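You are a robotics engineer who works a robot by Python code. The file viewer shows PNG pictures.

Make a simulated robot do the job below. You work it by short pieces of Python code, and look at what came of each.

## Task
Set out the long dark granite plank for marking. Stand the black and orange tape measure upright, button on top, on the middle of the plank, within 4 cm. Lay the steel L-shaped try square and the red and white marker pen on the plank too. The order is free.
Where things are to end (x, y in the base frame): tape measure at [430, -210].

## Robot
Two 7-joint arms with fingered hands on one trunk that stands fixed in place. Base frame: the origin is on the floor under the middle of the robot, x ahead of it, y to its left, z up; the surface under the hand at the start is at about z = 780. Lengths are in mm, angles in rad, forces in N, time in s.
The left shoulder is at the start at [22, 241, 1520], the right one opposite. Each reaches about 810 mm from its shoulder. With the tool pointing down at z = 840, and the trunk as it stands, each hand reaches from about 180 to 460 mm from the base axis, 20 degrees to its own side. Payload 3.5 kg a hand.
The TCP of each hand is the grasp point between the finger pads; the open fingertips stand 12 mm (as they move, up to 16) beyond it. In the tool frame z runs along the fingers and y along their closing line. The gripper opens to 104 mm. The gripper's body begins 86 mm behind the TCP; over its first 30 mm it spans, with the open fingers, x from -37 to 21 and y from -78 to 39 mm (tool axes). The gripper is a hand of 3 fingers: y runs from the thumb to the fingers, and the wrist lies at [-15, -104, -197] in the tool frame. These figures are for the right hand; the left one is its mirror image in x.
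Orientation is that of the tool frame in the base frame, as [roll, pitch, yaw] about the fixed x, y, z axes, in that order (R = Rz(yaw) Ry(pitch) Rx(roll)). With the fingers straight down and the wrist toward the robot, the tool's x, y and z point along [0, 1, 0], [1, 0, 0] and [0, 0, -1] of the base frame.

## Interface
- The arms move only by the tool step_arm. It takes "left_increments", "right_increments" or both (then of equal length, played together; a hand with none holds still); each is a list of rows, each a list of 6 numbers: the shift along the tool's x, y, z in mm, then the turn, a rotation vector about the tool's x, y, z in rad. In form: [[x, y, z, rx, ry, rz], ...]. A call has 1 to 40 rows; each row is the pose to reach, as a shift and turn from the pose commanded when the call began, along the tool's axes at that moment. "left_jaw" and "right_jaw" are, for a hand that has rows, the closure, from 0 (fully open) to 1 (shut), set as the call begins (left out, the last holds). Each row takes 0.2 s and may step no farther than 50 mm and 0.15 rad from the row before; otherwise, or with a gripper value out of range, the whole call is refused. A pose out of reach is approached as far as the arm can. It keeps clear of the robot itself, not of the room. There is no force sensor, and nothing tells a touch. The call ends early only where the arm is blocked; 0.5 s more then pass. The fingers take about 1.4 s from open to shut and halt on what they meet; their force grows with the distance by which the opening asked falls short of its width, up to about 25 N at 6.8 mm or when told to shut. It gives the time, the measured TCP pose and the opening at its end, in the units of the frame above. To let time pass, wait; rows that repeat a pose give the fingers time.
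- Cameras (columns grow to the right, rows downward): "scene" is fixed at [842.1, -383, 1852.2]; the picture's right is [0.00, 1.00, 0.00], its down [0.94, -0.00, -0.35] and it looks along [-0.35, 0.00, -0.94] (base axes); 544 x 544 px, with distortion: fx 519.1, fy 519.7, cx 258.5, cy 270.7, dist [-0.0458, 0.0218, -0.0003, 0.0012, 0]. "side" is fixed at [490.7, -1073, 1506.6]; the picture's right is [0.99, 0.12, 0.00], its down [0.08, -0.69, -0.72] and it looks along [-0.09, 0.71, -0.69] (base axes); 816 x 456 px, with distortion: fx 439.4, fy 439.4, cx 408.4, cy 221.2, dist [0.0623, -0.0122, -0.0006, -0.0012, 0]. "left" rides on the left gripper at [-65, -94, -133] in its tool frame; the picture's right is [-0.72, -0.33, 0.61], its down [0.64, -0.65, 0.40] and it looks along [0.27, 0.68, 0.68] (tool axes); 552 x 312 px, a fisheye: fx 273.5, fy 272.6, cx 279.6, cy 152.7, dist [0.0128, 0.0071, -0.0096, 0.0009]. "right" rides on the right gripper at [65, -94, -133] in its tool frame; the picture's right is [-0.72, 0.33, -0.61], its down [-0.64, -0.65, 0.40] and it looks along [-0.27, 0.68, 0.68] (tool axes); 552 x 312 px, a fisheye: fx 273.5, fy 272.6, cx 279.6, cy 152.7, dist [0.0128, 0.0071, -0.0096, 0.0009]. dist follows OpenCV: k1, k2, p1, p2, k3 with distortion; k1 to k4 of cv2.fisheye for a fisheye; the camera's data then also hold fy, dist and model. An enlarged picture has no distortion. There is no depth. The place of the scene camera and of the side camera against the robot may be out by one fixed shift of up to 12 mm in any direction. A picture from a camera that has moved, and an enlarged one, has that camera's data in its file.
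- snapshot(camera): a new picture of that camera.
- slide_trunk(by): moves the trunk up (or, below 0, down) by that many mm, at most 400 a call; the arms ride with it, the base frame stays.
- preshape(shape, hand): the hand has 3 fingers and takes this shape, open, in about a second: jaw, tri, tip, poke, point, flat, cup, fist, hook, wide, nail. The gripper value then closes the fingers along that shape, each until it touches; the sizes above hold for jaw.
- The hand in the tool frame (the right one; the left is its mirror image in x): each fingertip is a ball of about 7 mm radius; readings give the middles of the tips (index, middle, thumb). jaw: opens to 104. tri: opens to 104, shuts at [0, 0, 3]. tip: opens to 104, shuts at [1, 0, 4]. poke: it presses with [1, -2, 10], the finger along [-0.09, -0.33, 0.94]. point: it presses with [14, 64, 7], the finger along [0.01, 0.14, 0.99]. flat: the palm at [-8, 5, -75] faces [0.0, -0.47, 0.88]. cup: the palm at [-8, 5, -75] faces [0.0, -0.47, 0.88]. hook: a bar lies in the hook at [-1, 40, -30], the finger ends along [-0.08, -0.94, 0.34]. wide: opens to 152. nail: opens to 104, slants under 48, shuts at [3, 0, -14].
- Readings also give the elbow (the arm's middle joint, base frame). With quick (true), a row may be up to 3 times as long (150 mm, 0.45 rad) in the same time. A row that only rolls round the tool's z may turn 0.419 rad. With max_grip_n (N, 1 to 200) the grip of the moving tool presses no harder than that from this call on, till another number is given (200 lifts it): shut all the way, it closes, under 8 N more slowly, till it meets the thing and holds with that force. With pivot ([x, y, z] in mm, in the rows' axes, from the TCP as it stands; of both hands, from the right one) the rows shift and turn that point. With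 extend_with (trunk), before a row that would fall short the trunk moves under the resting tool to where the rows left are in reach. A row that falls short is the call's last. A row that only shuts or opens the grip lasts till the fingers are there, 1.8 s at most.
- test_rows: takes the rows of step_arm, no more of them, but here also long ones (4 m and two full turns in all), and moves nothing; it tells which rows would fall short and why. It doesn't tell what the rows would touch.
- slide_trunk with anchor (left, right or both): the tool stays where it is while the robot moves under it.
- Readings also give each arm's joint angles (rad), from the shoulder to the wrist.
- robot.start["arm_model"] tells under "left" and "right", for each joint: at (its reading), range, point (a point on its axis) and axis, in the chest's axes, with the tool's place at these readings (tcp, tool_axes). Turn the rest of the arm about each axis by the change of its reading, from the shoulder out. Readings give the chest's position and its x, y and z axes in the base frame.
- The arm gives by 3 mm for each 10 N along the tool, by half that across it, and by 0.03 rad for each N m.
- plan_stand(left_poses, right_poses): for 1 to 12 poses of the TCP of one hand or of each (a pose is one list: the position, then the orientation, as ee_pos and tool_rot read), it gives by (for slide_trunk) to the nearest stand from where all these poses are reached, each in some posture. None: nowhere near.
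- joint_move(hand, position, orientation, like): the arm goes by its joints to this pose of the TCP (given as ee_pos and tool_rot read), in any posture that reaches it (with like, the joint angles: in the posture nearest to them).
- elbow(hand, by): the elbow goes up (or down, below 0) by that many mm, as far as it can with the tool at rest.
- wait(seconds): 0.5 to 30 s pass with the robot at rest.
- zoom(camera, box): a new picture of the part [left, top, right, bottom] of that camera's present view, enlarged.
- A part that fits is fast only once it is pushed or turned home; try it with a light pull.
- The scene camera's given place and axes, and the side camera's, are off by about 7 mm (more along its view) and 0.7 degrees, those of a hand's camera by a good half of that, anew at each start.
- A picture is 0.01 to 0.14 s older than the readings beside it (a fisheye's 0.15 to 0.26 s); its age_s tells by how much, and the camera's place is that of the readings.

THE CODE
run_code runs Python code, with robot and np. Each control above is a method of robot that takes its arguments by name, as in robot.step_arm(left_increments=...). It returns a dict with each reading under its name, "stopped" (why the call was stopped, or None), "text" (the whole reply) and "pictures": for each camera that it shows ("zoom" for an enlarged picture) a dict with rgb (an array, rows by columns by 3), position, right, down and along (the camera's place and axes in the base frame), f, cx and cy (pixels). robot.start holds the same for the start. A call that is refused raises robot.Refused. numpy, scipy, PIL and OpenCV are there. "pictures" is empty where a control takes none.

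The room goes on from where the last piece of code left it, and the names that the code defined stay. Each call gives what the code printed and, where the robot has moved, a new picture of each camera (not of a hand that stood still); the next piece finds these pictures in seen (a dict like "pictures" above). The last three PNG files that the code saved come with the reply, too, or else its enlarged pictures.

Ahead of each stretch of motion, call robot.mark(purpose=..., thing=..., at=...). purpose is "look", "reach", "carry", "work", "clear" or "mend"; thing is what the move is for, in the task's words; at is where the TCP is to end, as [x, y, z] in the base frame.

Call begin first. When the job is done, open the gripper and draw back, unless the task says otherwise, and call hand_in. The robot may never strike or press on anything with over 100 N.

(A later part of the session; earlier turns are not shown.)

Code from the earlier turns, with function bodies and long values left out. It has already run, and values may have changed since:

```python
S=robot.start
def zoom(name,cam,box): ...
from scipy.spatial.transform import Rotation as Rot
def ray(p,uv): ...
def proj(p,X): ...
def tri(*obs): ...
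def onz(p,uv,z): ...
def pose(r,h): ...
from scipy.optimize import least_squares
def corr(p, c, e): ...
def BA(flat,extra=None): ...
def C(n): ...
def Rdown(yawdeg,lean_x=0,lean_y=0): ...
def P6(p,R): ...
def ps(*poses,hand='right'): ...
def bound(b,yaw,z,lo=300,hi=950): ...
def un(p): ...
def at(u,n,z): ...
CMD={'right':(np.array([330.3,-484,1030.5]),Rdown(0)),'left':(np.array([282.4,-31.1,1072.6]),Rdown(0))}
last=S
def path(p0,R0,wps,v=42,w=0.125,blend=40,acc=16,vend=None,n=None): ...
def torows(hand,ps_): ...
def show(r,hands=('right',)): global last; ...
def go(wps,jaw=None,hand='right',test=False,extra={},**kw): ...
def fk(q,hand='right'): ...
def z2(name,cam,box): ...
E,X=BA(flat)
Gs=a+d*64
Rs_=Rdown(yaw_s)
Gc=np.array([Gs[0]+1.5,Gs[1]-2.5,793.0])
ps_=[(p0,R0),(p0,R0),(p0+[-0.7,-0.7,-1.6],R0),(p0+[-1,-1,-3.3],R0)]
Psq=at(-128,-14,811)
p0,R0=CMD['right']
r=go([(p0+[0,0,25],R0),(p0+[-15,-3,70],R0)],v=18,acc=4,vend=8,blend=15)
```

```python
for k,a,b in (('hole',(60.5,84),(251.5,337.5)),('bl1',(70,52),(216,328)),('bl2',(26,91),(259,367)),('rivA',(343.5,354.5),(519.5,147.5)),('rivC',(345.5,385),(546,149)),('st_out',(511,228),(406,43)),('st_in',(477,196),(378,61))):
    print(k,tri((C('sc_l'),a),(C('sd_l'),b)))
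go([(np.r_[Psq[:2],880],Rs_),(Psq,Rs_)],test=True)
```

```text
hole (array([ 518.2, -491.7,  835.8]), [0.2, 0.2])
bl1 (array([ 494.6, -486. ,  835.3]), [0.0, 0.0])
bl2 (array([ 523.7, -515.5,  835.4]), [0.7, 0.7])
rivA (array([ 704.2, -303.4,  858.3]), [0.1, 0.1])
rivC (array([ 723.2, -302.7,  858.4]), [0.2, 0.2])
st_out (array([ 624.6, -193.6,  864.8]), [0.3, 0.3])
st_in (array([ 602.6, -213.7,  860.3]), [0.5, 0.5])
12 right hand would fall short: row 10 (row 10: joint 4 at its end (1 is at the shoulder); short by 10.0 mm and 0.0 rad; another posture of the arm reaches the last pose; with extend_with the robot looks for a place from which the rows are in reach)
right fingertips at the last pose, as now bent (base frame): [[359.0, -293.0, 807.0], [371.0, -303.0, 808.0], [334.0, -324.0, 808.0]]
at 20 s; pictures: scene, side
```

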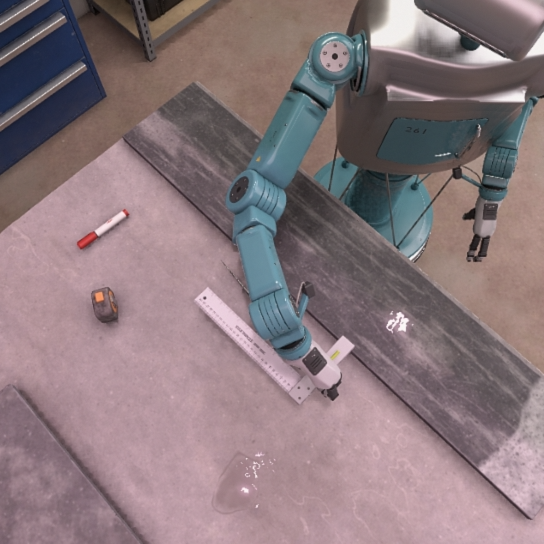

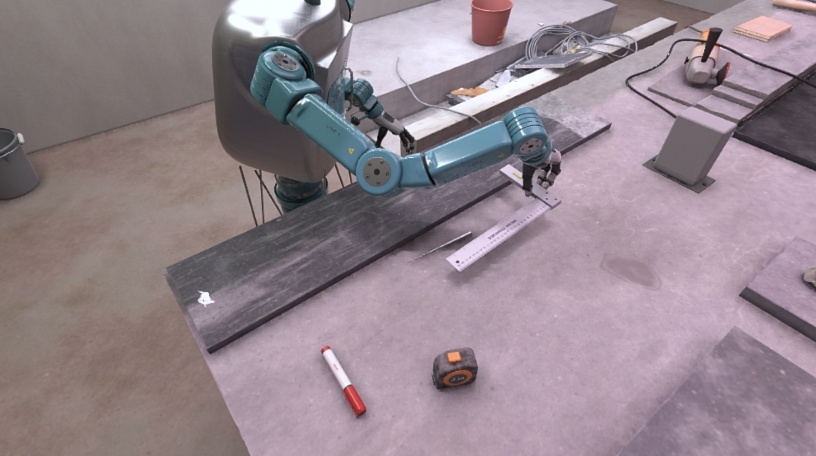

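```python
for q4 in (2.3,2.4,2.45,2.51):
    q=np.array(last['right_joint angles']);q[3]=q4;_,_,pts=fk(q);print(q4,np.linalg.norm(pts[5]-pts[1]))
for u in (-200,-240,-270,330,360,380):
    P=at(u,-14,811); print(u,P.round())
    go([(np.r_[P[:2],875],Rs_),(P,Rs_)],test=True)
```

```text
2.3 290.13236086776976
2.4 264.5962464243961
2.45 251.58491321971468
2.51 235.77400808764574
-200 [ 298. -361.  811.]
14 every row is in reach
right fingertips at the last pose, as now bent (base frame): [[308.0, -344.0, 807.0], [320.0, -354.0, 808.0], [283.0, -375.0, 808.0]]
-240 [ 270. -389.  811.]
15 every row is in reach
right fingertips at the last pose, as now bent (base frame): [[280.0, -372.0, 807.0], [292.0, -382.0, 808.0], [255.0, -404.0, 808.0]]
-270 [ 249. -411.  811.]
15 every row is in reach
right fingertips at the last pose, as now bent (base frame): [[258.0, -393.0, 807.0], [270.0, -404.0, 808.0], [234.0, -425.0, 808.0]]
330 [674.  13. 811.]
11 every row is in reach
right fingertips at the last pose, as now bent (base frame): [[683.0, 31.0, 807.0], [695.0, 20.0, 808.0], [659.0, -1.0, 808.0]]
360 [695.  34. 811.]
12 every row is in reach
right fingertips at the last pose, as now bent (base frame): [[705.0, 52.0, 807.0], [717.0, 41.0, 808.0], [680.0, 20.0, 808.0]]
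380 [709.  48. 811.]
12 every row is in reach
right fingertips at the last pose, as now bent (base frame): [[719.0, 66.0, 807.0], [731.0, 55.0, 808.0], [694.0, 34.0, 808.0]]
at 20 s; pictures: scene, side
```

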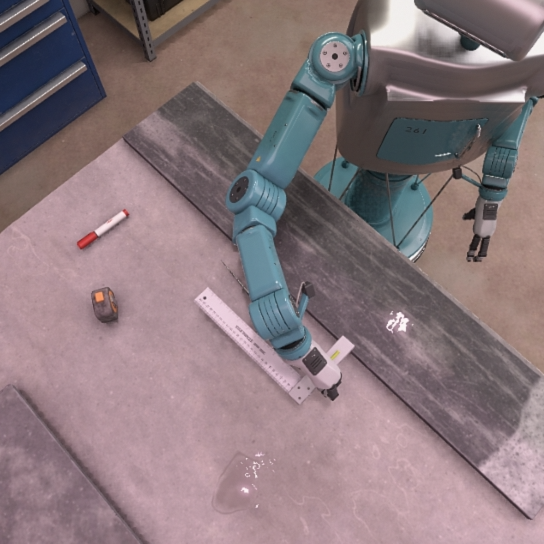

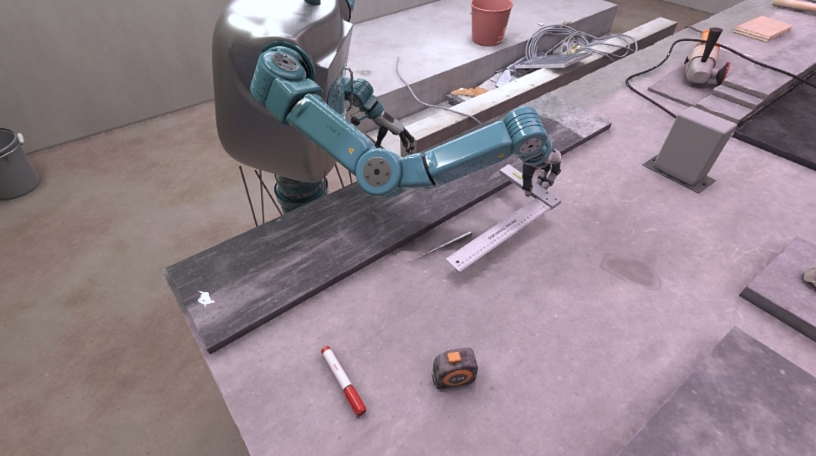

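```python
Psq=at(360,-15,811)
robot.mark(purpose='carry',thing='steel L-shaped try square',at=Psq.round().tolist())
p0,R0=CMD['right']
r=go([(np.array([p0[0]+3,p0[1]+80,872]),Rs_),(np.r_[Psq[:2],870],Rs_),(np.r_[Psq[:2],840],Rs_)],v=34,acc=8,vend=5,blend=30)
z2('sd_p','side',[430,90,590,200]);z2('r_p','right',[120,60,360,310]);z2('sc_p','scene',[330,260,530,460]);
```

```text
t 23.1 stopped None chest [94.5, 0.1, 1068.5]
right [696.4  32.7 840.3] err [ 0.9 -0.9  0.3] rot err [ 0.002 -0.     0.002] w 23.7 elbow [405.0, -209.2, 988.3] q [1.529, -0.026, -0.927, 0.855, 0.953, -1.168, -0.096]
  tips [[5.1, 18.9, 3.8], [-11.7, 19.2, 3.2], [0.7, -20.9, 3.0]] base [[706.2, 49.7, 836.5], [718.3, 38.0, 837.1], [681.1, 18.4, 837.3]]
sd_p (453, 816, 3) {'position': array([  490.7, -1073. ,  1506.6]), 'right': array([0.993, 0.122, 0.   ]), 'down': array([ 0.085, -0.69 , -0.719]), 'along': array([-0.088,  0.714, -0.695]), 'f': 1817.2, 'cx': -8.9, 'cy': 539.2, 'age_s': 0.07}
r_p (552, 552, 3) {'position': array([581.9,  12.7, 973.4]), 'right': array([ 0.738, -0.28 ,  0.614]), 'down': array([-0.01 , -0.914, -0.405]), 'along': array([ 0.675,  0.293, -0.677]), 'f': 482.8, 'cx': 375.1, 'cy': 192.8, 'age_s': 0.165}
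sc_p (544, 544, 3) {'position': array([ 842.1, -383. , 1852.2]), 'right': array([0.001, 1.   , 0.   ]), 'down': array([ 0.935, -0.001, -0.354]), 'along': array([-0.354,  0.   , -0.935]), 'f': 1387.0, 'cx': -191.3, 'cy': 29.8, 'age_s': 0.091}
at 23 s; pictures: scene, right, side, sd_p.png, r_p.png, sc_p.png
```

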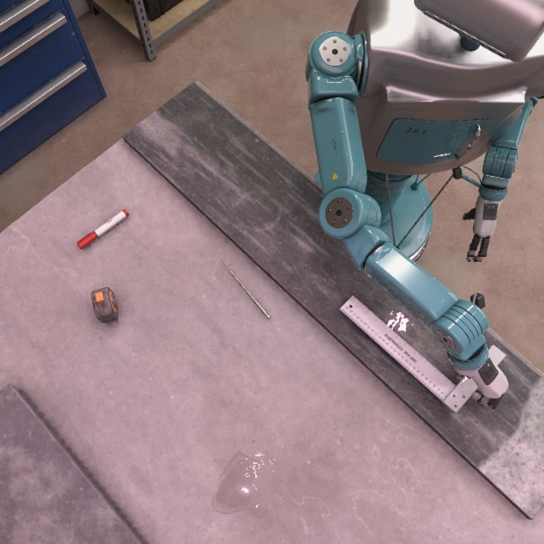

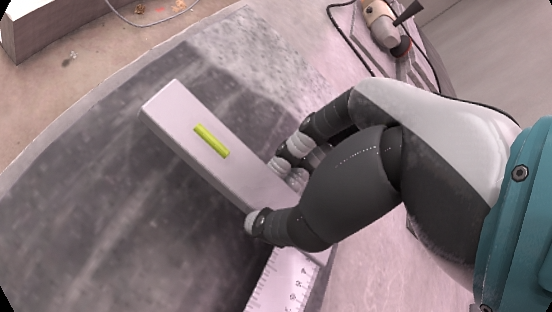

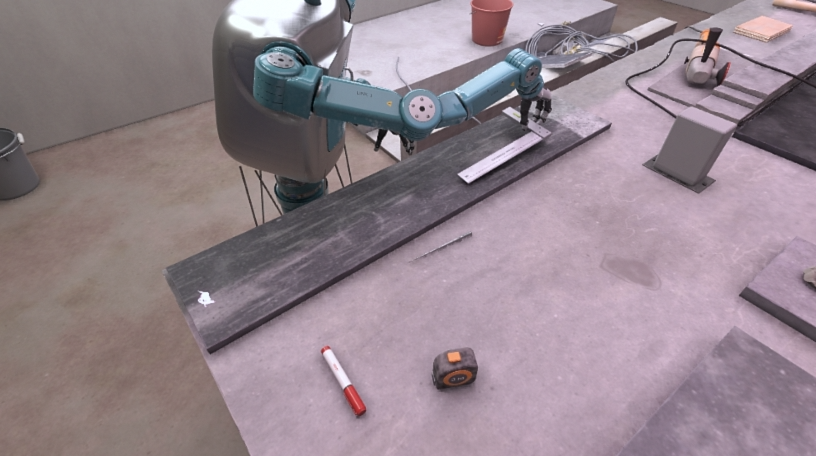

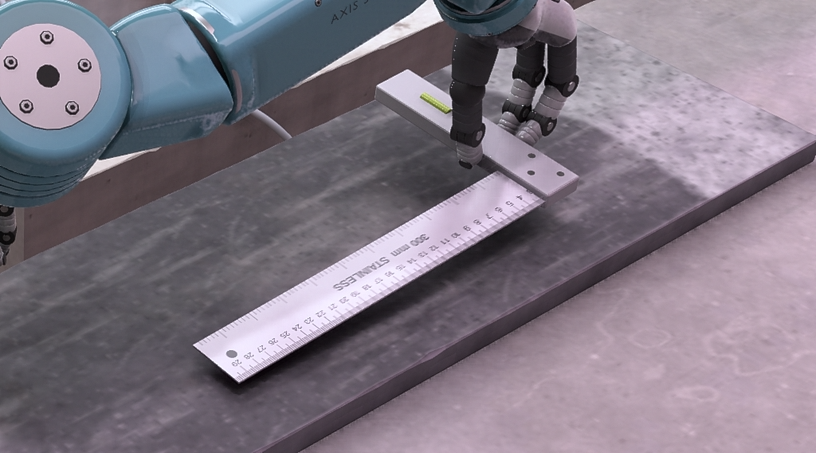

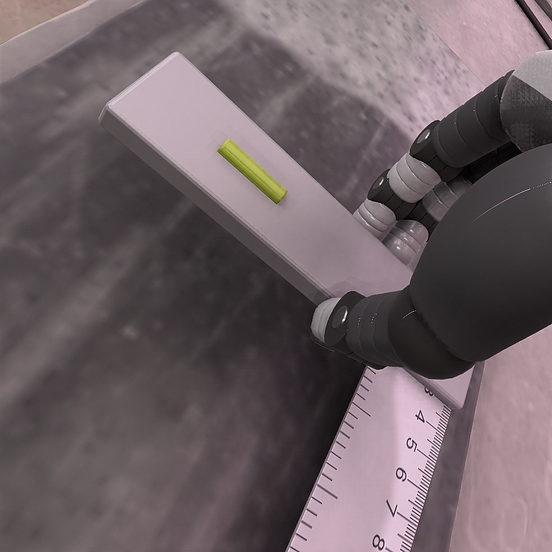

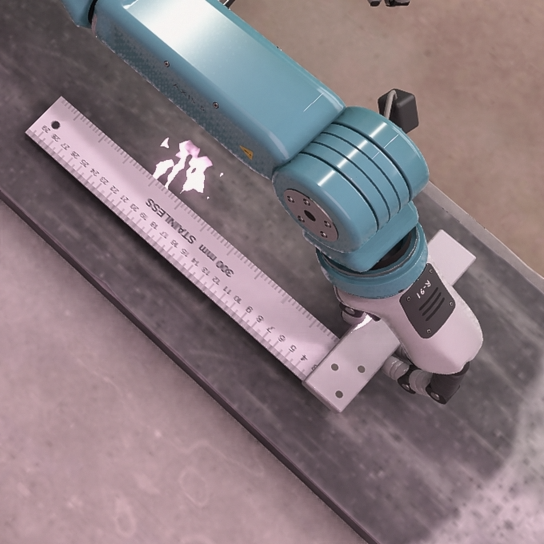

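```python
r=go([(np.r_[Psq[:2],811.3],Rs_)],v=10,acc=6,vend=3)
z2('sd_p','side',[430,90,590,200])
if not r['stopped']:
    robot.mark(purpose='clear',thing='steel L-shaped try square',at=[696,33,880])
    r=robot.step_arm(right_increments=[[0,0,0,0,0,0]],right_jaw=0.55); show(r)
z2('sd_p2','side',[430,90,590,200]);
```

```text
t 24.6 stopped None chest [94.8, -0.1, 1068.8]
right [695.4  34.2 812.1] err [-0.1  0.6  0.8] rot err [-0.003  0.001  0.001] w 23.7 elbow [403.1, -208.3, 983.2] q [1.518, -0.021, -1.021, 0.81, 1.014, -1.082, -0.101]
  tips [[4.8, 19.5, 4.1], [-11.7, 19.2, 3.2], [0.7, -20.9, 3.0]] base [[705.8, 51.3, 807.9], [717.3, 39.4, 808.9], [680.1, 19.9, 809.2]]
sd_p (453, 816, 3) {'position': array([  490.7, -1073. ,  1506.6]), 'right': array([0.993, 0.122, 0.   ]), 'down': array([ 0.085, -0.69 , -0.719]), 'along': array([-0.088,  0.714, -0.695]), 'f': 1817.2, 'cx': -8.9, 'cy': 539.2, 'age_s': 0.09}
t 26.2 stopped None chest [94.6, -0.1, 1068.8]
right [695.4  34.2 811.7] err [-0.1  0.6  0.4] rot err [-0.001  0.001  0.001] w 49.1 elbow [404.8, -209.3, 984.9] q [1.517, -0.021, -1.019, 0.812, 1.012, -1.079, -0.101]
  tips [[6.6, 32.0, 4.2], [-11.2, 29.5, 3.4], [-0.9, -31.7, 2.6]] base [[713.4, 61.5, 807.4], [724.2, 47.1, 808.3], [673.6, 11.2, 809.2]]
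sd_p2 (453, 816, 3) {'position': array([  490.7, -1073. ,  1506.6]), 'right': array([0.993, 0.122, 0.   ]), 'down': array([ 0.085, -0.69 , -0.719]), 'along': array([-0.088,  0.714, -0.695]), 'f': 1817.2, 'cx': -8.9, 'cy': 539.2, 'age_s': 0.043}
at 26 s; pictures: scene, right, side, sd_p.png, sd_p2.png
```

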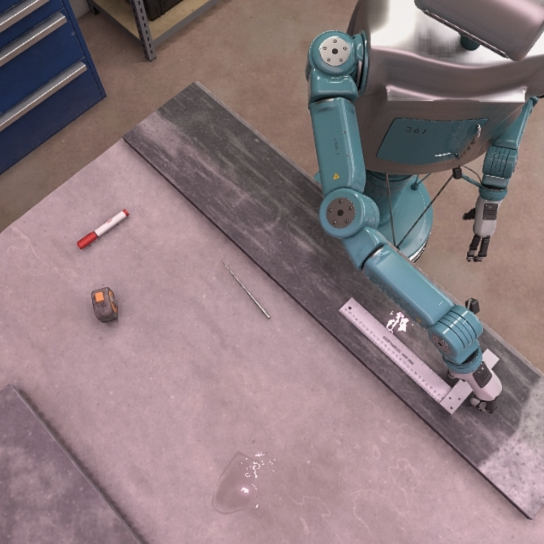

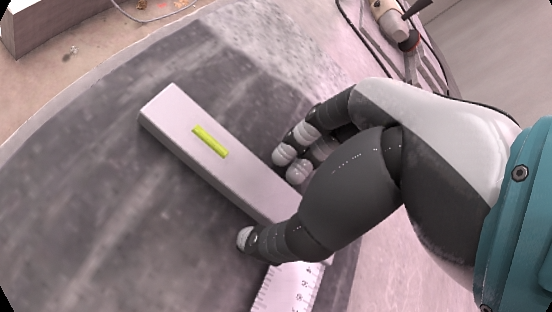

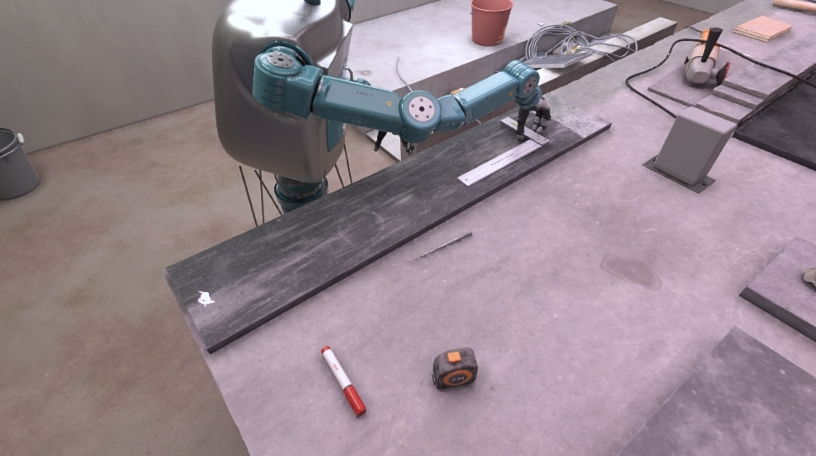

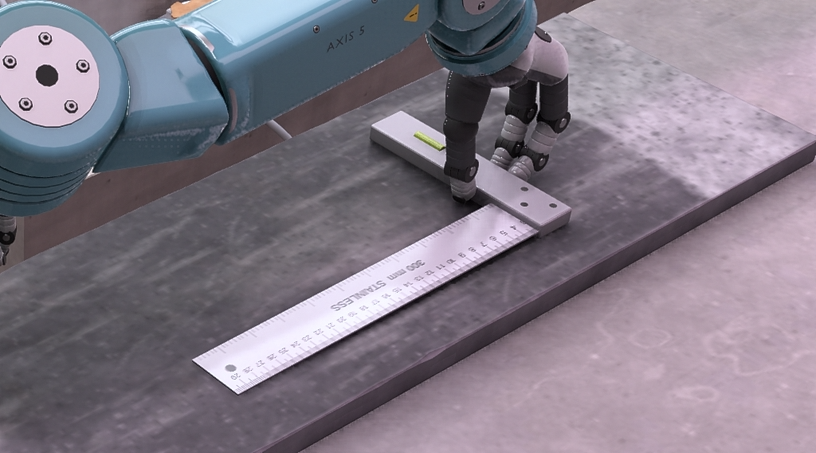

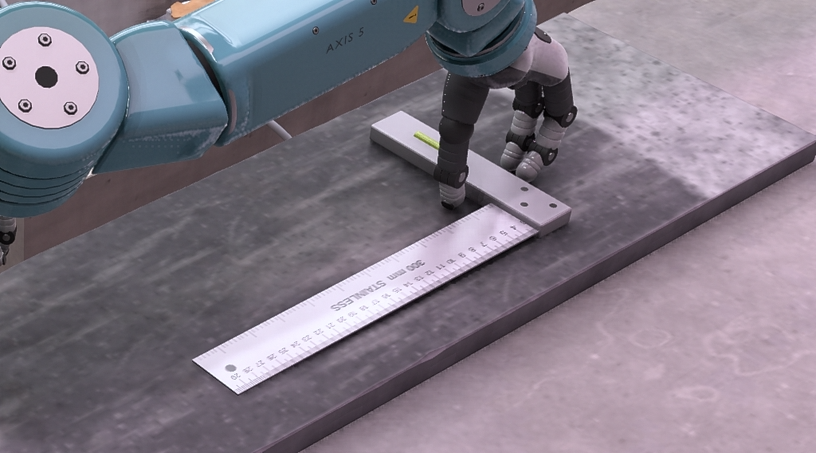

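```python
md=X['mk_cap']-X['mk_end'];md[2]=0;md/=np.linalg.norm(md)
yaw_m=np.degrees(np.arctan2(md[0],-md[1]));print(md,yaw_m)
Gm=X['mk_end']+md*58;print(Gm)
p0,R0=CMD['right']
def ik(p,R,q0,elb=None):
    cp=np.array(last['chest position']);CA=np.array(last['chest axes']).T
    rg=np.array(S['arm_model']['right']['range'])
    def res(q):
        a,B,pts=fk(q);r=list(cp+CA@a-p)+list(300*Rot.from_matrix((CA@B)@R.T).as_rotvec())+list(0.05*(q-q0))
        if elb is not None:r.append(0.02*((cp+CA@pts[3])[2]-elb))
        return r
    o=least_squares(res,np.clip(q0,rg[:,0]+.01,rg[:,1]-.01),bounds=(rg[:,0],rg[:,1]))
    a,B,pts=fk(o.x);return o.x.round(2),(cp+CA@pts[3]).round(),round(float(np.linalg.norm(o.fun[:6])),1)
q0=np.array([1.0,1.0,-0.2,1.2,1.3,-1.4,-0.3])
for lean in (0,-8,-15):
    Rm=Rdown(yaw_m,0,lean); print('lean',lean,Rm[:,2],ik(np.r_[Gm[:2],793],Rm,q0,980))
    go([(p0+[0,0,70],R0),([480,-480,900],Rdown(42,0,lean/2)),(np.r_[Gm[:2],870],Rm),(np.r_[Gm[:2],793],Rm)],test=True)
Rm=Rdown(yaw_m-180);print(ik(np.r_[Gm[:2],793],Rm,q0+[0,0,0,0,0,0,2.5],980))
go([(p0+[0,0,70],R0),([540,-400,910],Rdown(-50)),(np.r_[Gm[:2],880],Rm),(np.r_[Gm[:2],793],Rm)],test=True)
```

```text
[ 0.652 -0.759  0.   ] 40.666300406139456
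[ 332.989 -728.805  789.182]
lean 0 [ 0.  0. -1.] (array([ 1.07,  1.26,  0.45,  0.2 ,  0.88, -1.79, -1.93]), array([ 190., -531., 1026.]), 7.1)
27 right hand would fall short: row 25, 26, 27 (row 25: the arm is stretched; short by 21.0 mm and 0.0 rad; the last pose is in reach with the trunk moved by -50.0 mm; with extend_with the robot looks for a place from which the rows are in reach)
right fingertips at the last pose, as now bent (base frame): [[353.0, -703.0, 789.0], [363.0, -717.0, 789.0], [308.0, -749.0, 790.0]]
lean -8 [ 0.091 -0.106 -0.99 ] (array([ 0.24,  1.23,  0.72,  0.66,  1.48, -1.68, -1.77]), array([ 134., -531.,  980.]), 0.0)
27 every row is in reach
right fingertips at the last pose, as now bent (base frame): [[354.0, -703.0, 789.0], [363.0, -717.0, 791.0], [309.0, -749.0, 791.0]]
lean -15 [ 0.169 -0.196 -0.966] (array([-0.27,  1.2 ,  0.93,  0.91,  1.77, -1.46, -1.74]), array([  84., -530.,  980.]), 0.0)
27 every row is in reach
right fingertips at the last pose, as now bent (base frame): [[354.0, -704.0, 788.0], [363.0, -717.0, 792.0], [309.0, -750.0, 791.0]]
(array([ 0.35,  1.27,  0.1 ,  1.24,  0.63, -1.93,  1.95]), array([ 150., -530.,  980.]), 0.0)
32 right hand would fall short: row 29, 30, 31, 32 (row 29: the arm is stretched; short by 13.0 mm and 3.089 rad; another posture of the arm reaches the last pose; with extend_with the robot looks for a place from which the rows are in reach)
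right fingertips at the last pose, as now bent (base frame): [[312.0, -754.0, 789.0], [303.0, -739.0, 789.0], [357.0, -707.0, 790.0]]
at 26 s; pictures: scene, side
```

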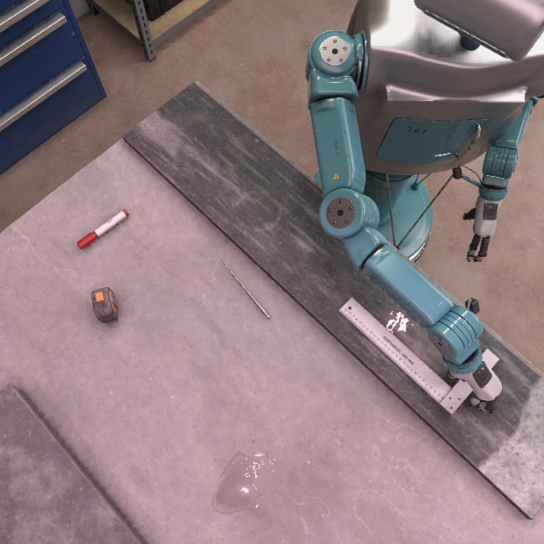

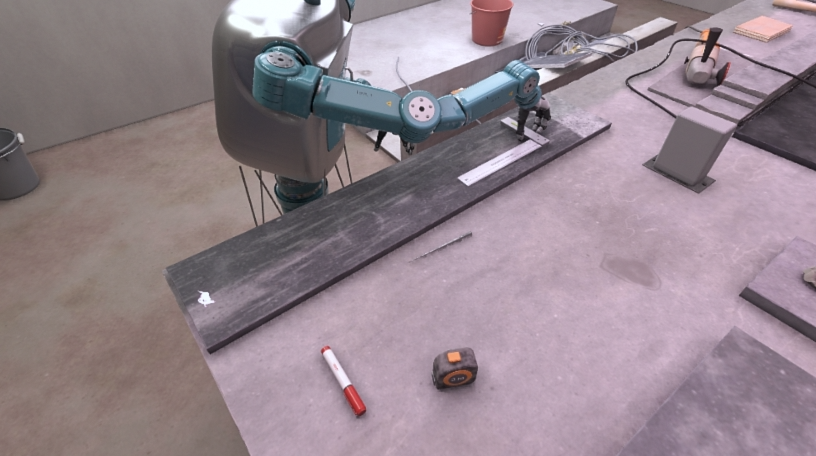

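```python
Gm=X['mk_end']+md*56; Rm=Rdown(yaw_m,0,-7)
w=[(p0+[0,0,62],R0),([480,-480,895],Rdown(42,0,-4)),(np.r_[Gm[:2],872],Rm),(np.r_[Gm[:2],820],Rm)]
t=robot.test_rows(right_increments=torows('right',path(*CMD['right'],w+[(np.r_[Gm[:2],790],Rm)])))['text'];print(t)
if t.startswith('every row'):
    robot.mark(purpose='reach',thing='red and white marker pen',at=[float(Gm[0]),float(Gm[1]),793.0])
    r=go(w,v=45,acc=12,vend=7,blend=35)
    z2('r_m','right',[130,110,370,310]);z2('sd_m','side',[280,310,410,425]);z2('sc_m','scene',[60,185,150,275])
```

```text
every row is in reach
right fingertips at the last pose, as now bent (base frame): [[352.0, -702.0, 786.0], [362.0, -716.0, 788.0], [307.0, -748.0, 788.0]]
t 31.8 stopped None chest [92.9, -0.6, 1074.0]
right [ 329.9 -728.5  819. ] err [-1.8 -1.2 -1. ] rot err [0.003 0.002 0.003] w 46.4 elbow [123.9, -543.8, 1068.9] q [1.025, 1.637, -1.213, 0.656, 2.632, -1.393, -1.911]
  tips [[5.6, 30.4, 4.3], [-11.2, 29.5, 3.4], [-0.3, -30.9, 2.6]] base [[349.6, -704.8, 814.1], [359.8, -717.9, 817.0], [306.9, -749.2, 816.4]]
r_m (552, 552, 3) {'position': array([ 205.7, -729.1,  944.3]), 'right': array([ 0.667, -0.271,  0.694]), 'down': array([-0.045, -0.945, -0.325]), 'along': array([ 0.743,  0.186, -0.643]), 'f': 511.9, 'cx': 353.9, 'cy': 133.7, 'age_s': 0.173}
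sd_m (453, 816, 3) {'position': array([  490.7, -1073. ,  1506.6]), 'right': array([0.993, 0.122, 0.   ]), 'down': array([ 0.085, -0.69 , -0.719]), 'along': array([-0.088,  0.714, -0.695]), 'f': 1755.2, 'cx': 658.7, 'cy': -352.2, 'age_s': 0.093}
sc_m (544, 544, 3) {'position': array([ 842.1, -383. , 1852.2]), 'right': array([0.001, 1.   , 0.   ]), 'down': array([ 0.935, -0.001, -0.354]), 'along': array([-0.354,  0.   , -0.935]), 'f': 3089.5, 'cx': 1191.7, 'cy': 515.5, 'age_s': 0.047}
at 32 s; pictures: scene, right, side, r_m.png, sd_m.png, sc_m.png
```

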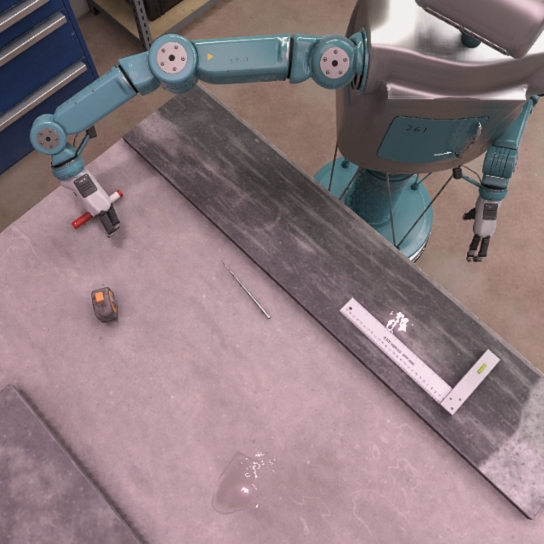

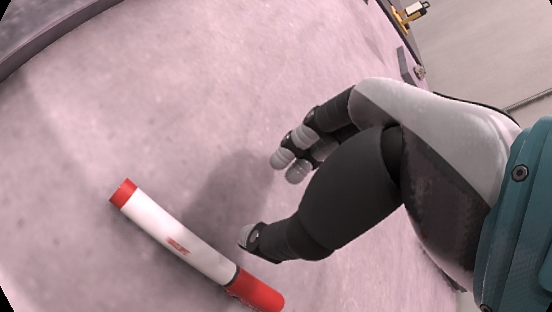

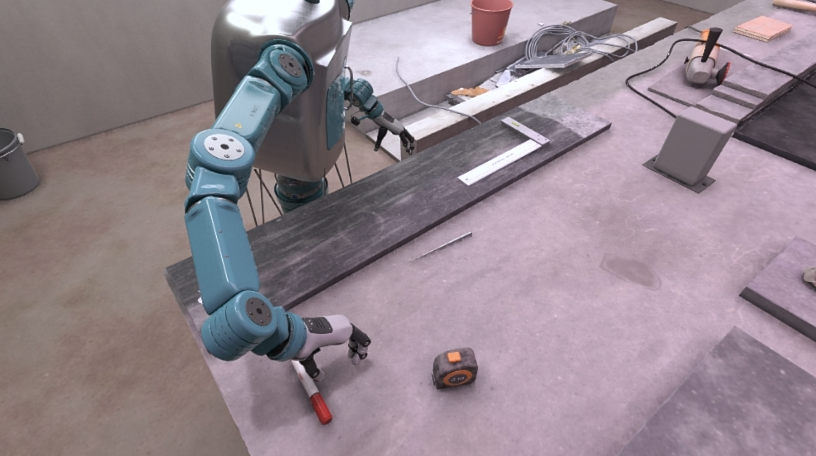

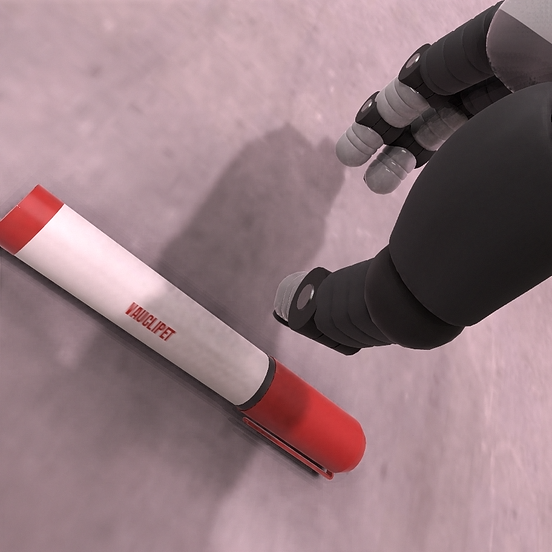

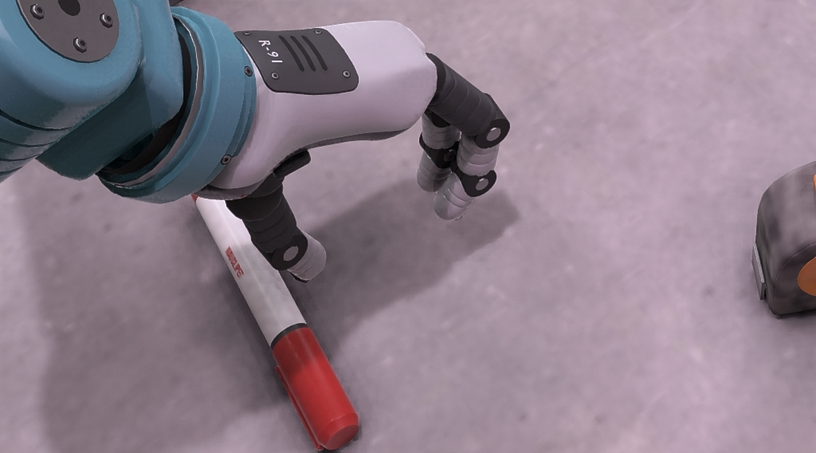

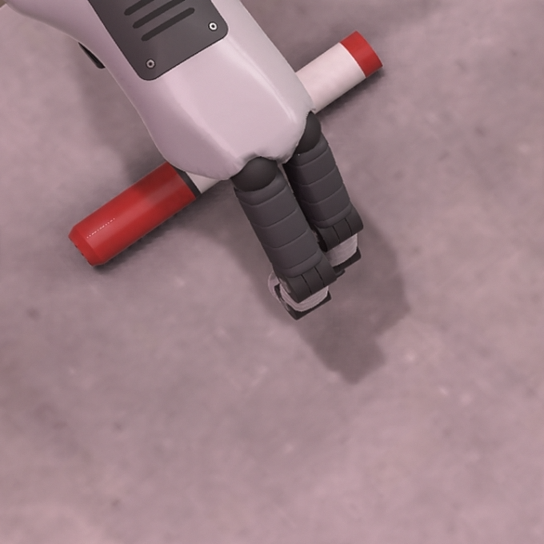

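```python
print(r['text'])
print('txt',tri((C('r_m'),(150,322)),(C('sd_m'),(234,262))))
e=onz(C('sc_m'),(371,49),789.2); c=onz(C('sc_m'),(82,249),789.2)
print(e,c,np.linalg.norm(e-c),tri((C('sc_m'),(82,249)),(C('sd_m'),(342,435))))
e0=onz(C('sc_mk'),(407,165),789.2); c0=onz(C('sc_mk'),(113,373),789.2); print('was',e0,c0)
z2('r_m2','right',[95,160,305,312]); z2('sc_t2','scene',[60,260,150,350]); z2('sc_all','scene',[180,240,300,340])
print(proj(C('r_m2'),[e,c]))
```

```text
clock: 31.8
left_ee_pos: [281.2, 169.6, 622.6]
left_tool_rot: [-3.14, -0.001, 1.569]
left_grip_width: 103.3
left_shape: jaw
left_fingertips: [[-6.4, 58.0, 3.5], [10.5, 59.7, 4.3], [-0.7, -59.1, 1.6]]
left_joint angles: [-0.513, 0.257, -0.374, 2.409, -0.386, -1.03, 0.517]
left_elbow: [-75.7, 306.8, 840.3]
right_ee_pos: [329.9, -728.5, 819.0]
right_tool_rot: [3.141, 0.119, 2.283]
right_grip_width: 46.4
right_shape: jaw
right_fingertips: [[5.6, 30.4, 4.3], [-11.2, 29.5, 3.4], [-0.3, -30.9, 2.6]]
right_joint angles: [1.025, 1.637, -1.213, 0.656, 2.632, -1.393, -1.911]
right_elbow: [123.9, -543.8, 1068.9]
right joints allow a turn about the tool's z of: [2.094, -0.175]
trunk travel left (down, up): [-164.0, 590.0]
chest position: [92.9, -0.6, 1074.0]
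chest axes: [[0.9661, 0.0, -0.258], [0.0, 1.0, 0.0001], [0.258, -0.0001, 0.9661]]
txt (array([ 270.6, -742.5,  797.4]), [1.2, 1.2])
[ 245.1 -703.   789.2] [ 332.  -805.3  789.2] 134.22704645487806 (array([ 332.2, -805.2,  789.4]), [0.0, 0.0])
was [ 295.9 -684.2  789.2] [ 383.6 -787.   789.2]
r_m2 (552, 552, 3) {'position': array([ 205.7, -728.9,  944.5]), 'right': array([ 0.667, -0.271,  0.694]), 'down': array([-0.045, -0.945, -0.325]), 'along': array([ 0.743,  0.185, -0.643]), 'f': 537.7, 'cx': 495.4, 'cy': 54.0, 'age_s': 0.187}
sc_t2 (544, 544, 3) {'position': array([ 842.1, -383. , 1852.2]), 'right': array([0.001, 1.   , 0.   ]), 'down': array([ 0.935, -0.001, -0.354]), 'along': array([-0.354,  0.   , -0.935]), 'f': 3089.5, 'cx': 1191.7, 'cy': 66.1, 'age_s': 0.047}
sc_all (544, 544, 3) {'position': array([ 842.1, -383. , 1852.2]), 'right': array([0.001, 1.   , 0.   ]), 'down': array([ 0.935, -0.001, -0.354]), 'along': array([-0.354,  0.   , -0.935]), 'f': 2349.8, 'cx': 356.1, 'cy': 184.2, 'age_s': 0.047}
[[134.514 132.748]
 [483.789 388.941]]
at 32 s; pictures: r_m2.png, sc_t2.png, sc_all.png
```

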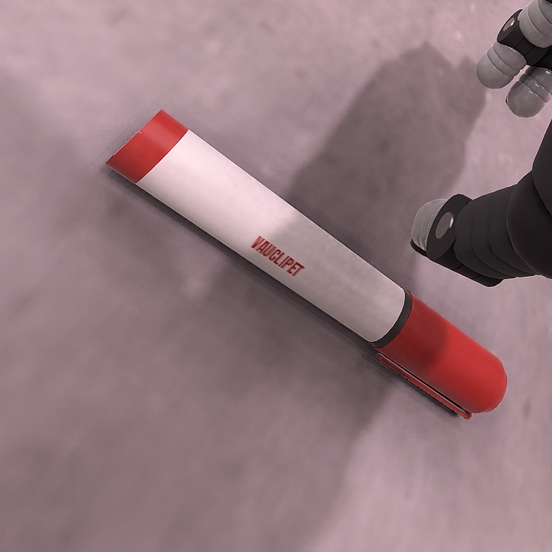

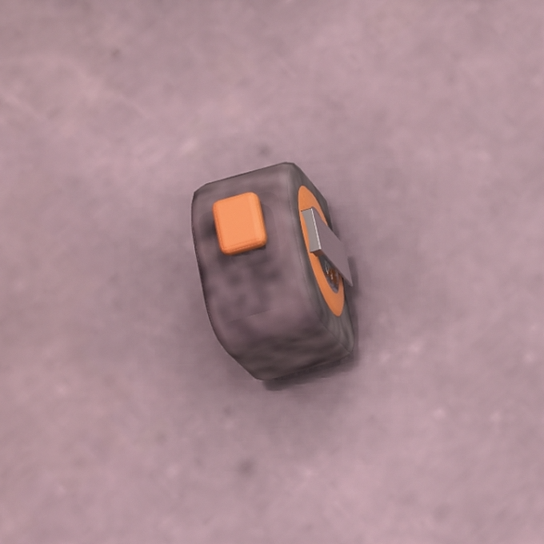

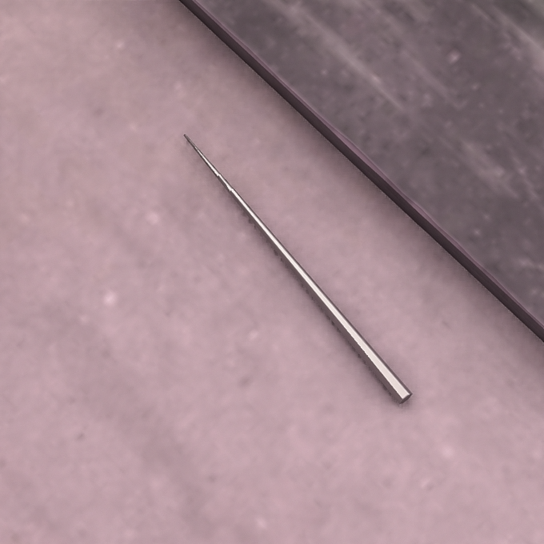

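```python
e=np.array([244.8,-703.4,789.2]);c=np.array([331.7,-805.3,789.2])
md=(c-e)/np.linalg.norm(c-e); yaw_m=np.degrees(np.arctan2(md[0],-md[1])); Gm=e+md*56; Rm=Rdown(yaw_m,0,-7)
off=np.array([1.5,1.0,0])
print(Gm,yaw_m)
w=[(np.r_[Gm[:2],826]+off,Rm),(np.r_[Gm[:2],793.0]+off,Rm)]
t=robot.test_rows(right_increments=torows('right',path(*CMD['right'],w,v=18,acc=8,vend=4,blend=10)))['text'];print(t)
if t.startswith('every row'):
    robot.mark(purpose='reach',thing='red and white marker pen',at=[float(Gm[0]),float(Gm[1]),793.0])
    r=go(w,v=18,acc=8,vend=4,blend=10)
    z2('r_m','right',[170,110,370,310]);z2('sd_m','side',[250,320,380,435]);z2('sc_m','scene',[55,165,145,255])
```

```text
[ 281.137 -746.01   789.2  ] 40.457440637332056
every row is in reach
right fingertips at the last pose, as now bent (base frame): [[302.0, -721.0, 789.0], [313.0, -734.0, 791.0], [259.0, -765.0, 791.0]]
t 33.9 stopped None chest [92.8, -0.5, 1074.0]
right [ 282.6 -744.2  792.9] err [-0.   0.8 -0.1] rot err [ 0.001 -0.001 -0.001] w 46.4 elbow [126.5, -547.3, 1054.7] q [1.19, 1.613, -1.646, 0.501, 2.883, -1.449, -2.101]
  tips [[5.6, 30.4, 4.3], [-11.2, 29.5, 3.4], [-0.3, -30.9, 2.6]] base [[302.5, -720.7, 788.0], [312.5, -733.9, 790.9], [259.5, -764.7, 790.3]]
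r_m (552, 552, 3) {'position': array([ 158.2, -744.7,  918.1]), 'right': array([ 0.661, -0.277,  0.697]), 'down': array([-0.053, -0.944, -0.325]), 'along': array([ 0.749,  0.178, -0.639]), 'f': 638.2, 'cx': 305.1, 'cy': 109.2, 'age_s': 0.167}
sd_m (453, 816, 3) {'position': array([  490.7, -1073. ,  1506.6]), 'right': array([0.993, 0.122, 0.   ]), 'down': array([ 0.085, -0.69 , -0.719]), 'along': array([-0.088,  0.714, -0.695]), 'f': 1756.5, 'cx': 776.5, 'cy': -391.0, 'age_s': 0.073}
sc_m (544, 544, 3) {'position': array([ 842.1, -383. , 1852.2]), 'right': array([0.001, 1.   , 0.   ]), 'down': array([ 0.935, -0.001, -0.354]), 'along': array([-0.354,  0.   , -0.935]), 'f': 3080.9, 'cx': 1219.4, 'cy': 634.6, 'age_s': 0.093}
at 34 s; pictures: scene, right, side, r_m.png, sd_m.png, sc_m.png
```

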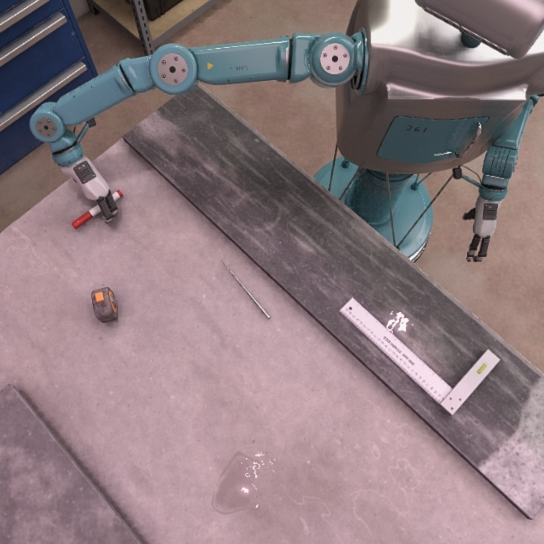

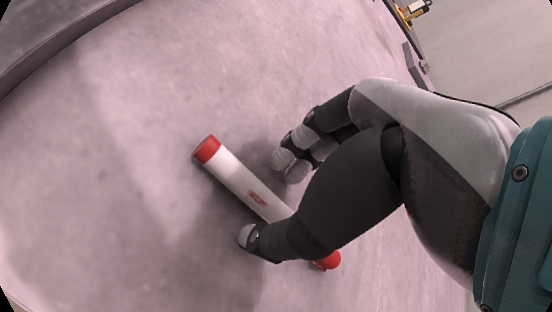

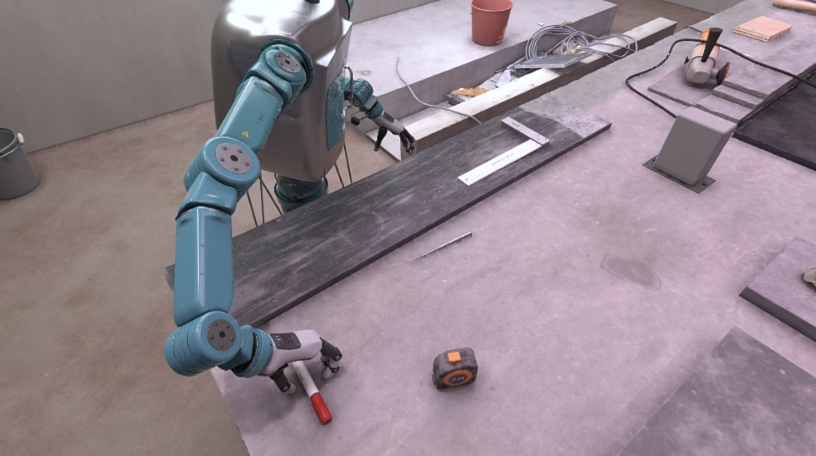

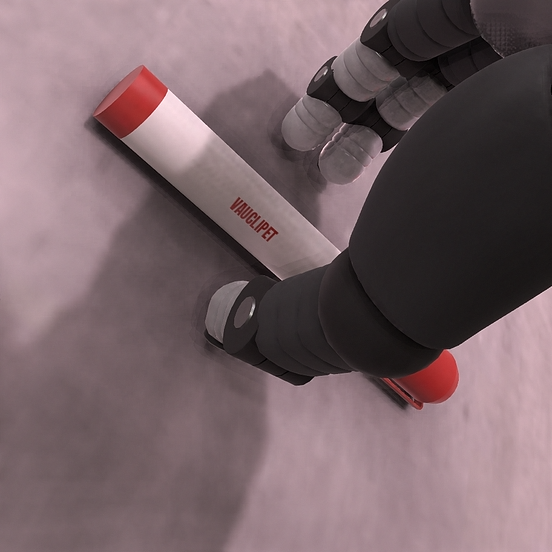

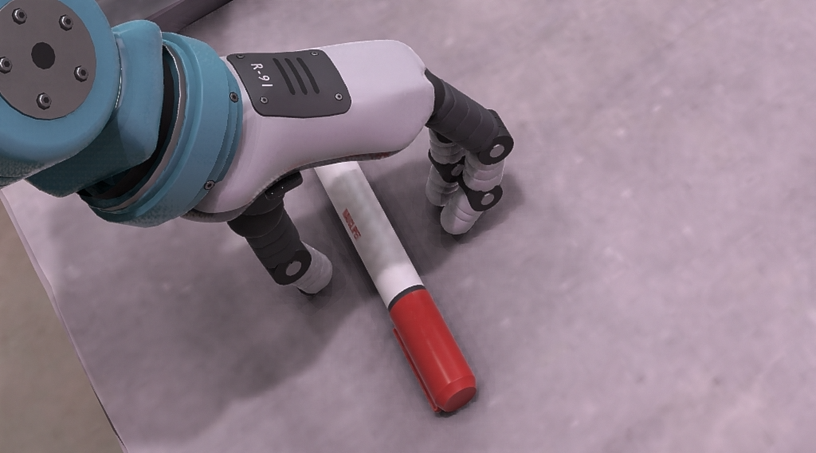

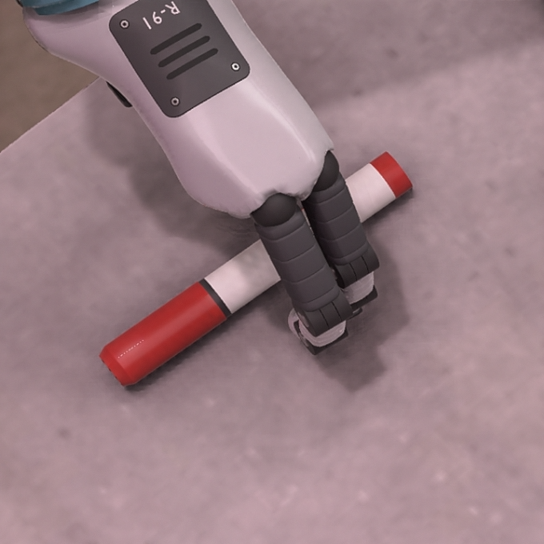

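```python
r=robot.step_arm(right_increments=[[0,0,0,0,0,0]],right_jaw=1.0,max_grip_n=12); show(r)
z2('r_m','right',[170,110,370,310]);z2('sd_m','side',[250,320,380,435])
p0,R0=CMD['right']
for u,yw in ((-300,45),(-360,45),(-420,45)):
    P=at(u,8,812);Rp=Rdown(yw,0,-7);print(u,P.round(),ik(P,Rp,np.array([-0.3,1.2,0,2.2,1.3,-1.4,-0.8]),1000))
    go([(p0+[-3,6,65],R0),(np.r_[P[:2],862],Rp),(P,Rp)],test=True)
P=at(200,25,812);Rp=Rdown(-45,0,-7)
go([(p0+[-3,6,65],R0),([450,-420,890],Rdown(0,0,-7)),(np.r_[P[:2],862],Rp),(P,Rp)],test=True)
```

```text
t 35.9 stopped None chest [92.9, -0.4, 1073.9]
right [ 282.3 -744.4  793.1] err [-0.3  0.6  0.1] rot err [0.001 0.002 0.   ] w 11.2 elbow [124.3, -545.4, 1057.6] q [1.189, 1.613, -1.642, 0.503, 2.88, -1.447, -2.1]
  tips [[5.8, 9.9, 4.2], [-11.5, 10.5, 3.5], [-0.1, -15.6, 2.7]] base [[286.4, -734.0, 788.2], [298.0, -746.6, 791.0], [270.7, -754.8, 790.4]]
r_m (552, 552, 3) {'position': array([ 158. , -744.8,  918.5]), 'right': array([ 0.662, -0.277,  0.697]), 'down': array([-0.054, -0.945, -0.324]), 'along': array([ 0.748,  0.177, -0.64 ]), 'f': 638.2, 'cx': 305.1, 'cy': 109.2, 'age_s': 0.187}
sd_m (453, 816, 3) {'position': array([  490.7, -1073. ,  1506.6]), 'right': array([0.993, 0.122, 0.   ]), 'down': array([ 0.085, -0.69 , -0.719]), 'along': array([-0.088,  0.714, -0.695]), 'f': 1756.5, 'cx': 776.5, 'cy': -391.0, 'age_s': 0.093}
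-300 [ 212. -416.  812.] (array([-1.07,  0.47,  1.29,  2.45,  1.81, -1.2 , -1.11]), array([-136., -401., 1000.]), 0.0)
13 right hand would fall short: row 10, 11 (row 10: joint 2 at its end (1 is at the shoulder); short by 13.0 mm and 0.0 rad; another posture of the arm reaches the last pose; with extend_with the robot looks for a place from which the rows are in reach)
right fingertips at the last pose, as now bent (base frame): [[215.0, -405.0, 808.0], [227.0, -416.0, 810.0], [201.0, -427.0, 809.0]]
-360 [ 169. -459.  812.] (array([-1.07,  0.38,  1.37,  2.29,  1.92, -1.33, -1.34]), array([-149., -379., 1000.]), 0.0)
13 right hand would fall short: row 10, 11, 12 (row 10: joint 2, 5 at its end (1 is at the shoulder); short by 35.0 mm and 0.0 rad; another posture of the arm reaches the last pose; with extend_with the robot looks for a place from which the rows are in reach)
right fingertips at the last pose, as now bent (base frame): [[173.0, -447.0, 808.0], [184.0, -459.0, 810.0], [158.0, -469.0, 809.0]]
-420 [ 127. -501.  812.] (array([-1.07,  0.35,  1.42,  2.1 ,  1.98, -1.46, -1.52]), array([-152., -372., 1000.]), 0.0)
12 right hand would fall short: row 9, 10, 11, 12 (row 9: joint 2, 5 at its end (1 is at the shoulder); short by 26.0 mm and 0.0 rad; another posture of the arm reaches the last pose; with extend_with the robot looks for a place from which the rows are in reach)
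right fingertips at the last pose, as now bent (base frame): [[130.0, -489.0, 808.0], [142.0, -501.0, 810.0], [116.0, -512.0, 809.0]]
23 every row is in reach
right fingertips at the last pose, as now bent (base frame): [[565.0, -54.0, 807.0], [553.0, -66.0, 809.0], [542.0, -40.0, 809.0]]
at 36 s; pictures: scene, right, side, r_m.png, sd_m.png
```

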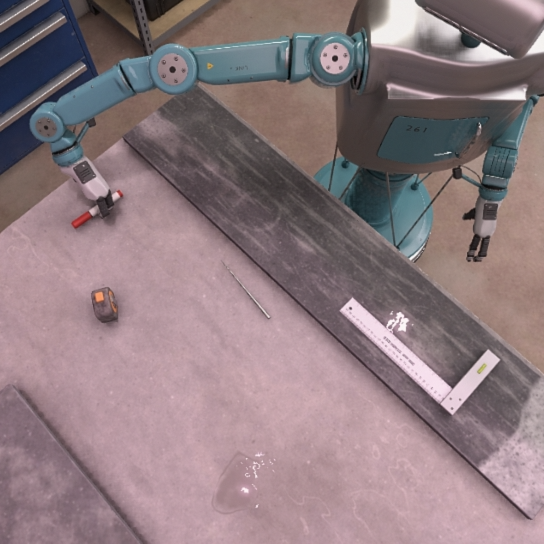

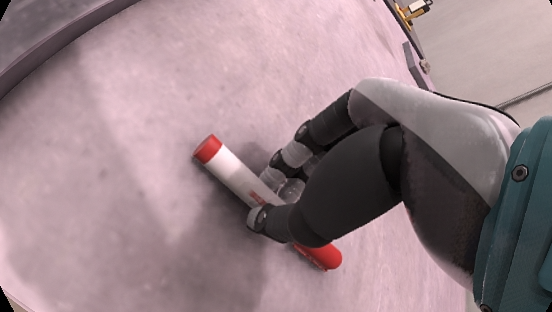

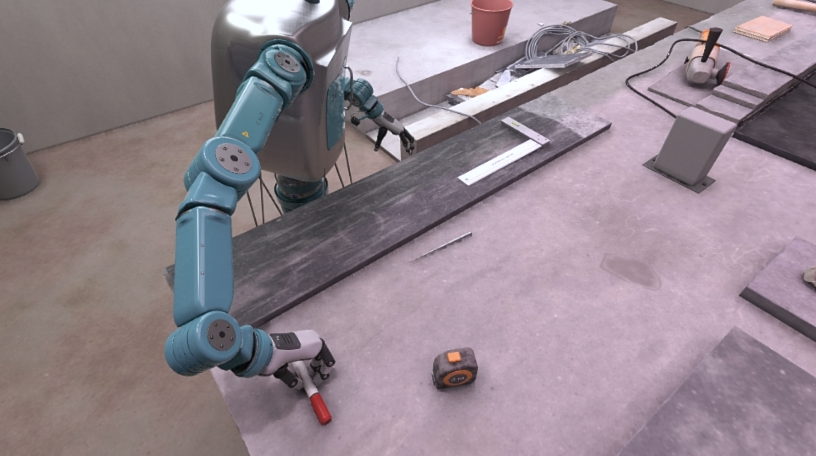

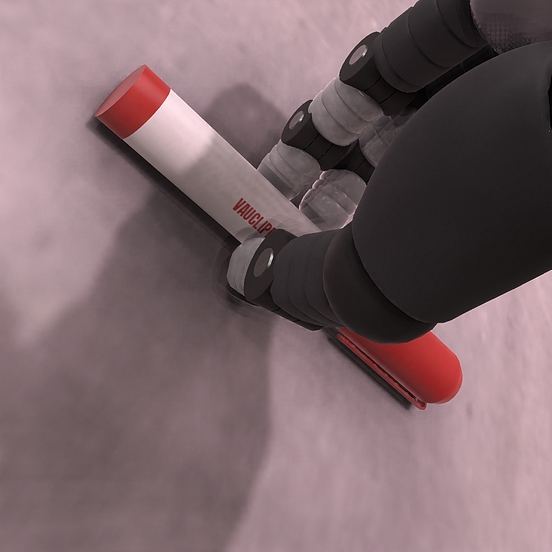

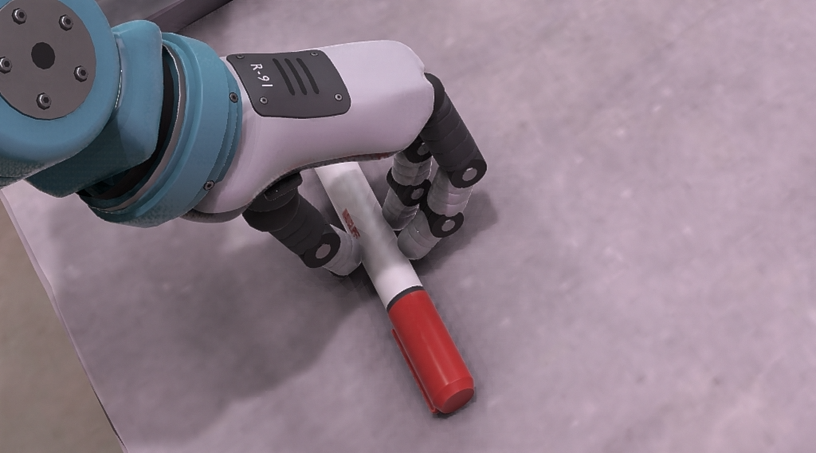

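```python
Pm=at(205,25,812);Rp=Rdown(-45,0,-7)
robot.mark(purpose='carry',thing='red and white marker pen',at=Pm.round().tolist())
r=go([(p0+[0,3,25],R0),(p0+[10,25,65],R0)],v=24,acc=6,vend=12,blend=15)
z2('r_m','right',[170,110,370,310]);z2('sd_m','side',[250,290,380,425]);
```

```text
t 37.5 stopped None chest [94.2, 0.8, 1068.5]
right [ 292.7 -720.4  858.9] err [ 0.1 -0.4  0.9] rot err [0.001 0.002 0.   ] w 10.6 elbow [70.4, -537.8, 1095.6] q [1.26, 1.838, -1.368, 0.888, 2.58, -1.393, -1.834]
  tips [[5.8, 9.9, 4.2], [-11.5, 10.5, 3.5], [-0.1, -15.6, 2.7]] base [[296.8, -710.0, 854.0], [308.4, -722.6, 856.8], [281.1, -730.8, 856.2]]
r_m (552, 552, 3) {'position': array([ 168.5, -720.4,  983.1]), 'right': array([ 0.661, -0.276,  0.698]), 'down': array([-0.053, -0.945, -0.324]), 'along': array([ 0.749,  0.177, -0.639]), 'f': 638.2, 'cx': 305.1, 'cy': 109.2, 'age_s': 0.173}
sd_m (453, 816, 3) {'position': array([  490.7, -1073. ,  1506.6]), 'right': array([0.993, 0.122, 0.   ]), 'down': array([ 0.085, -0.69 , -0.719]), 'along': array([-0.088,  0.714, -0.695]), 'f': 1493.0, 'cx': 721.8, 'cy': -231.8, 'age_s': 0.079}
at 38 s; pictures: scene, right, side, r_m.png, sd_m.png
```

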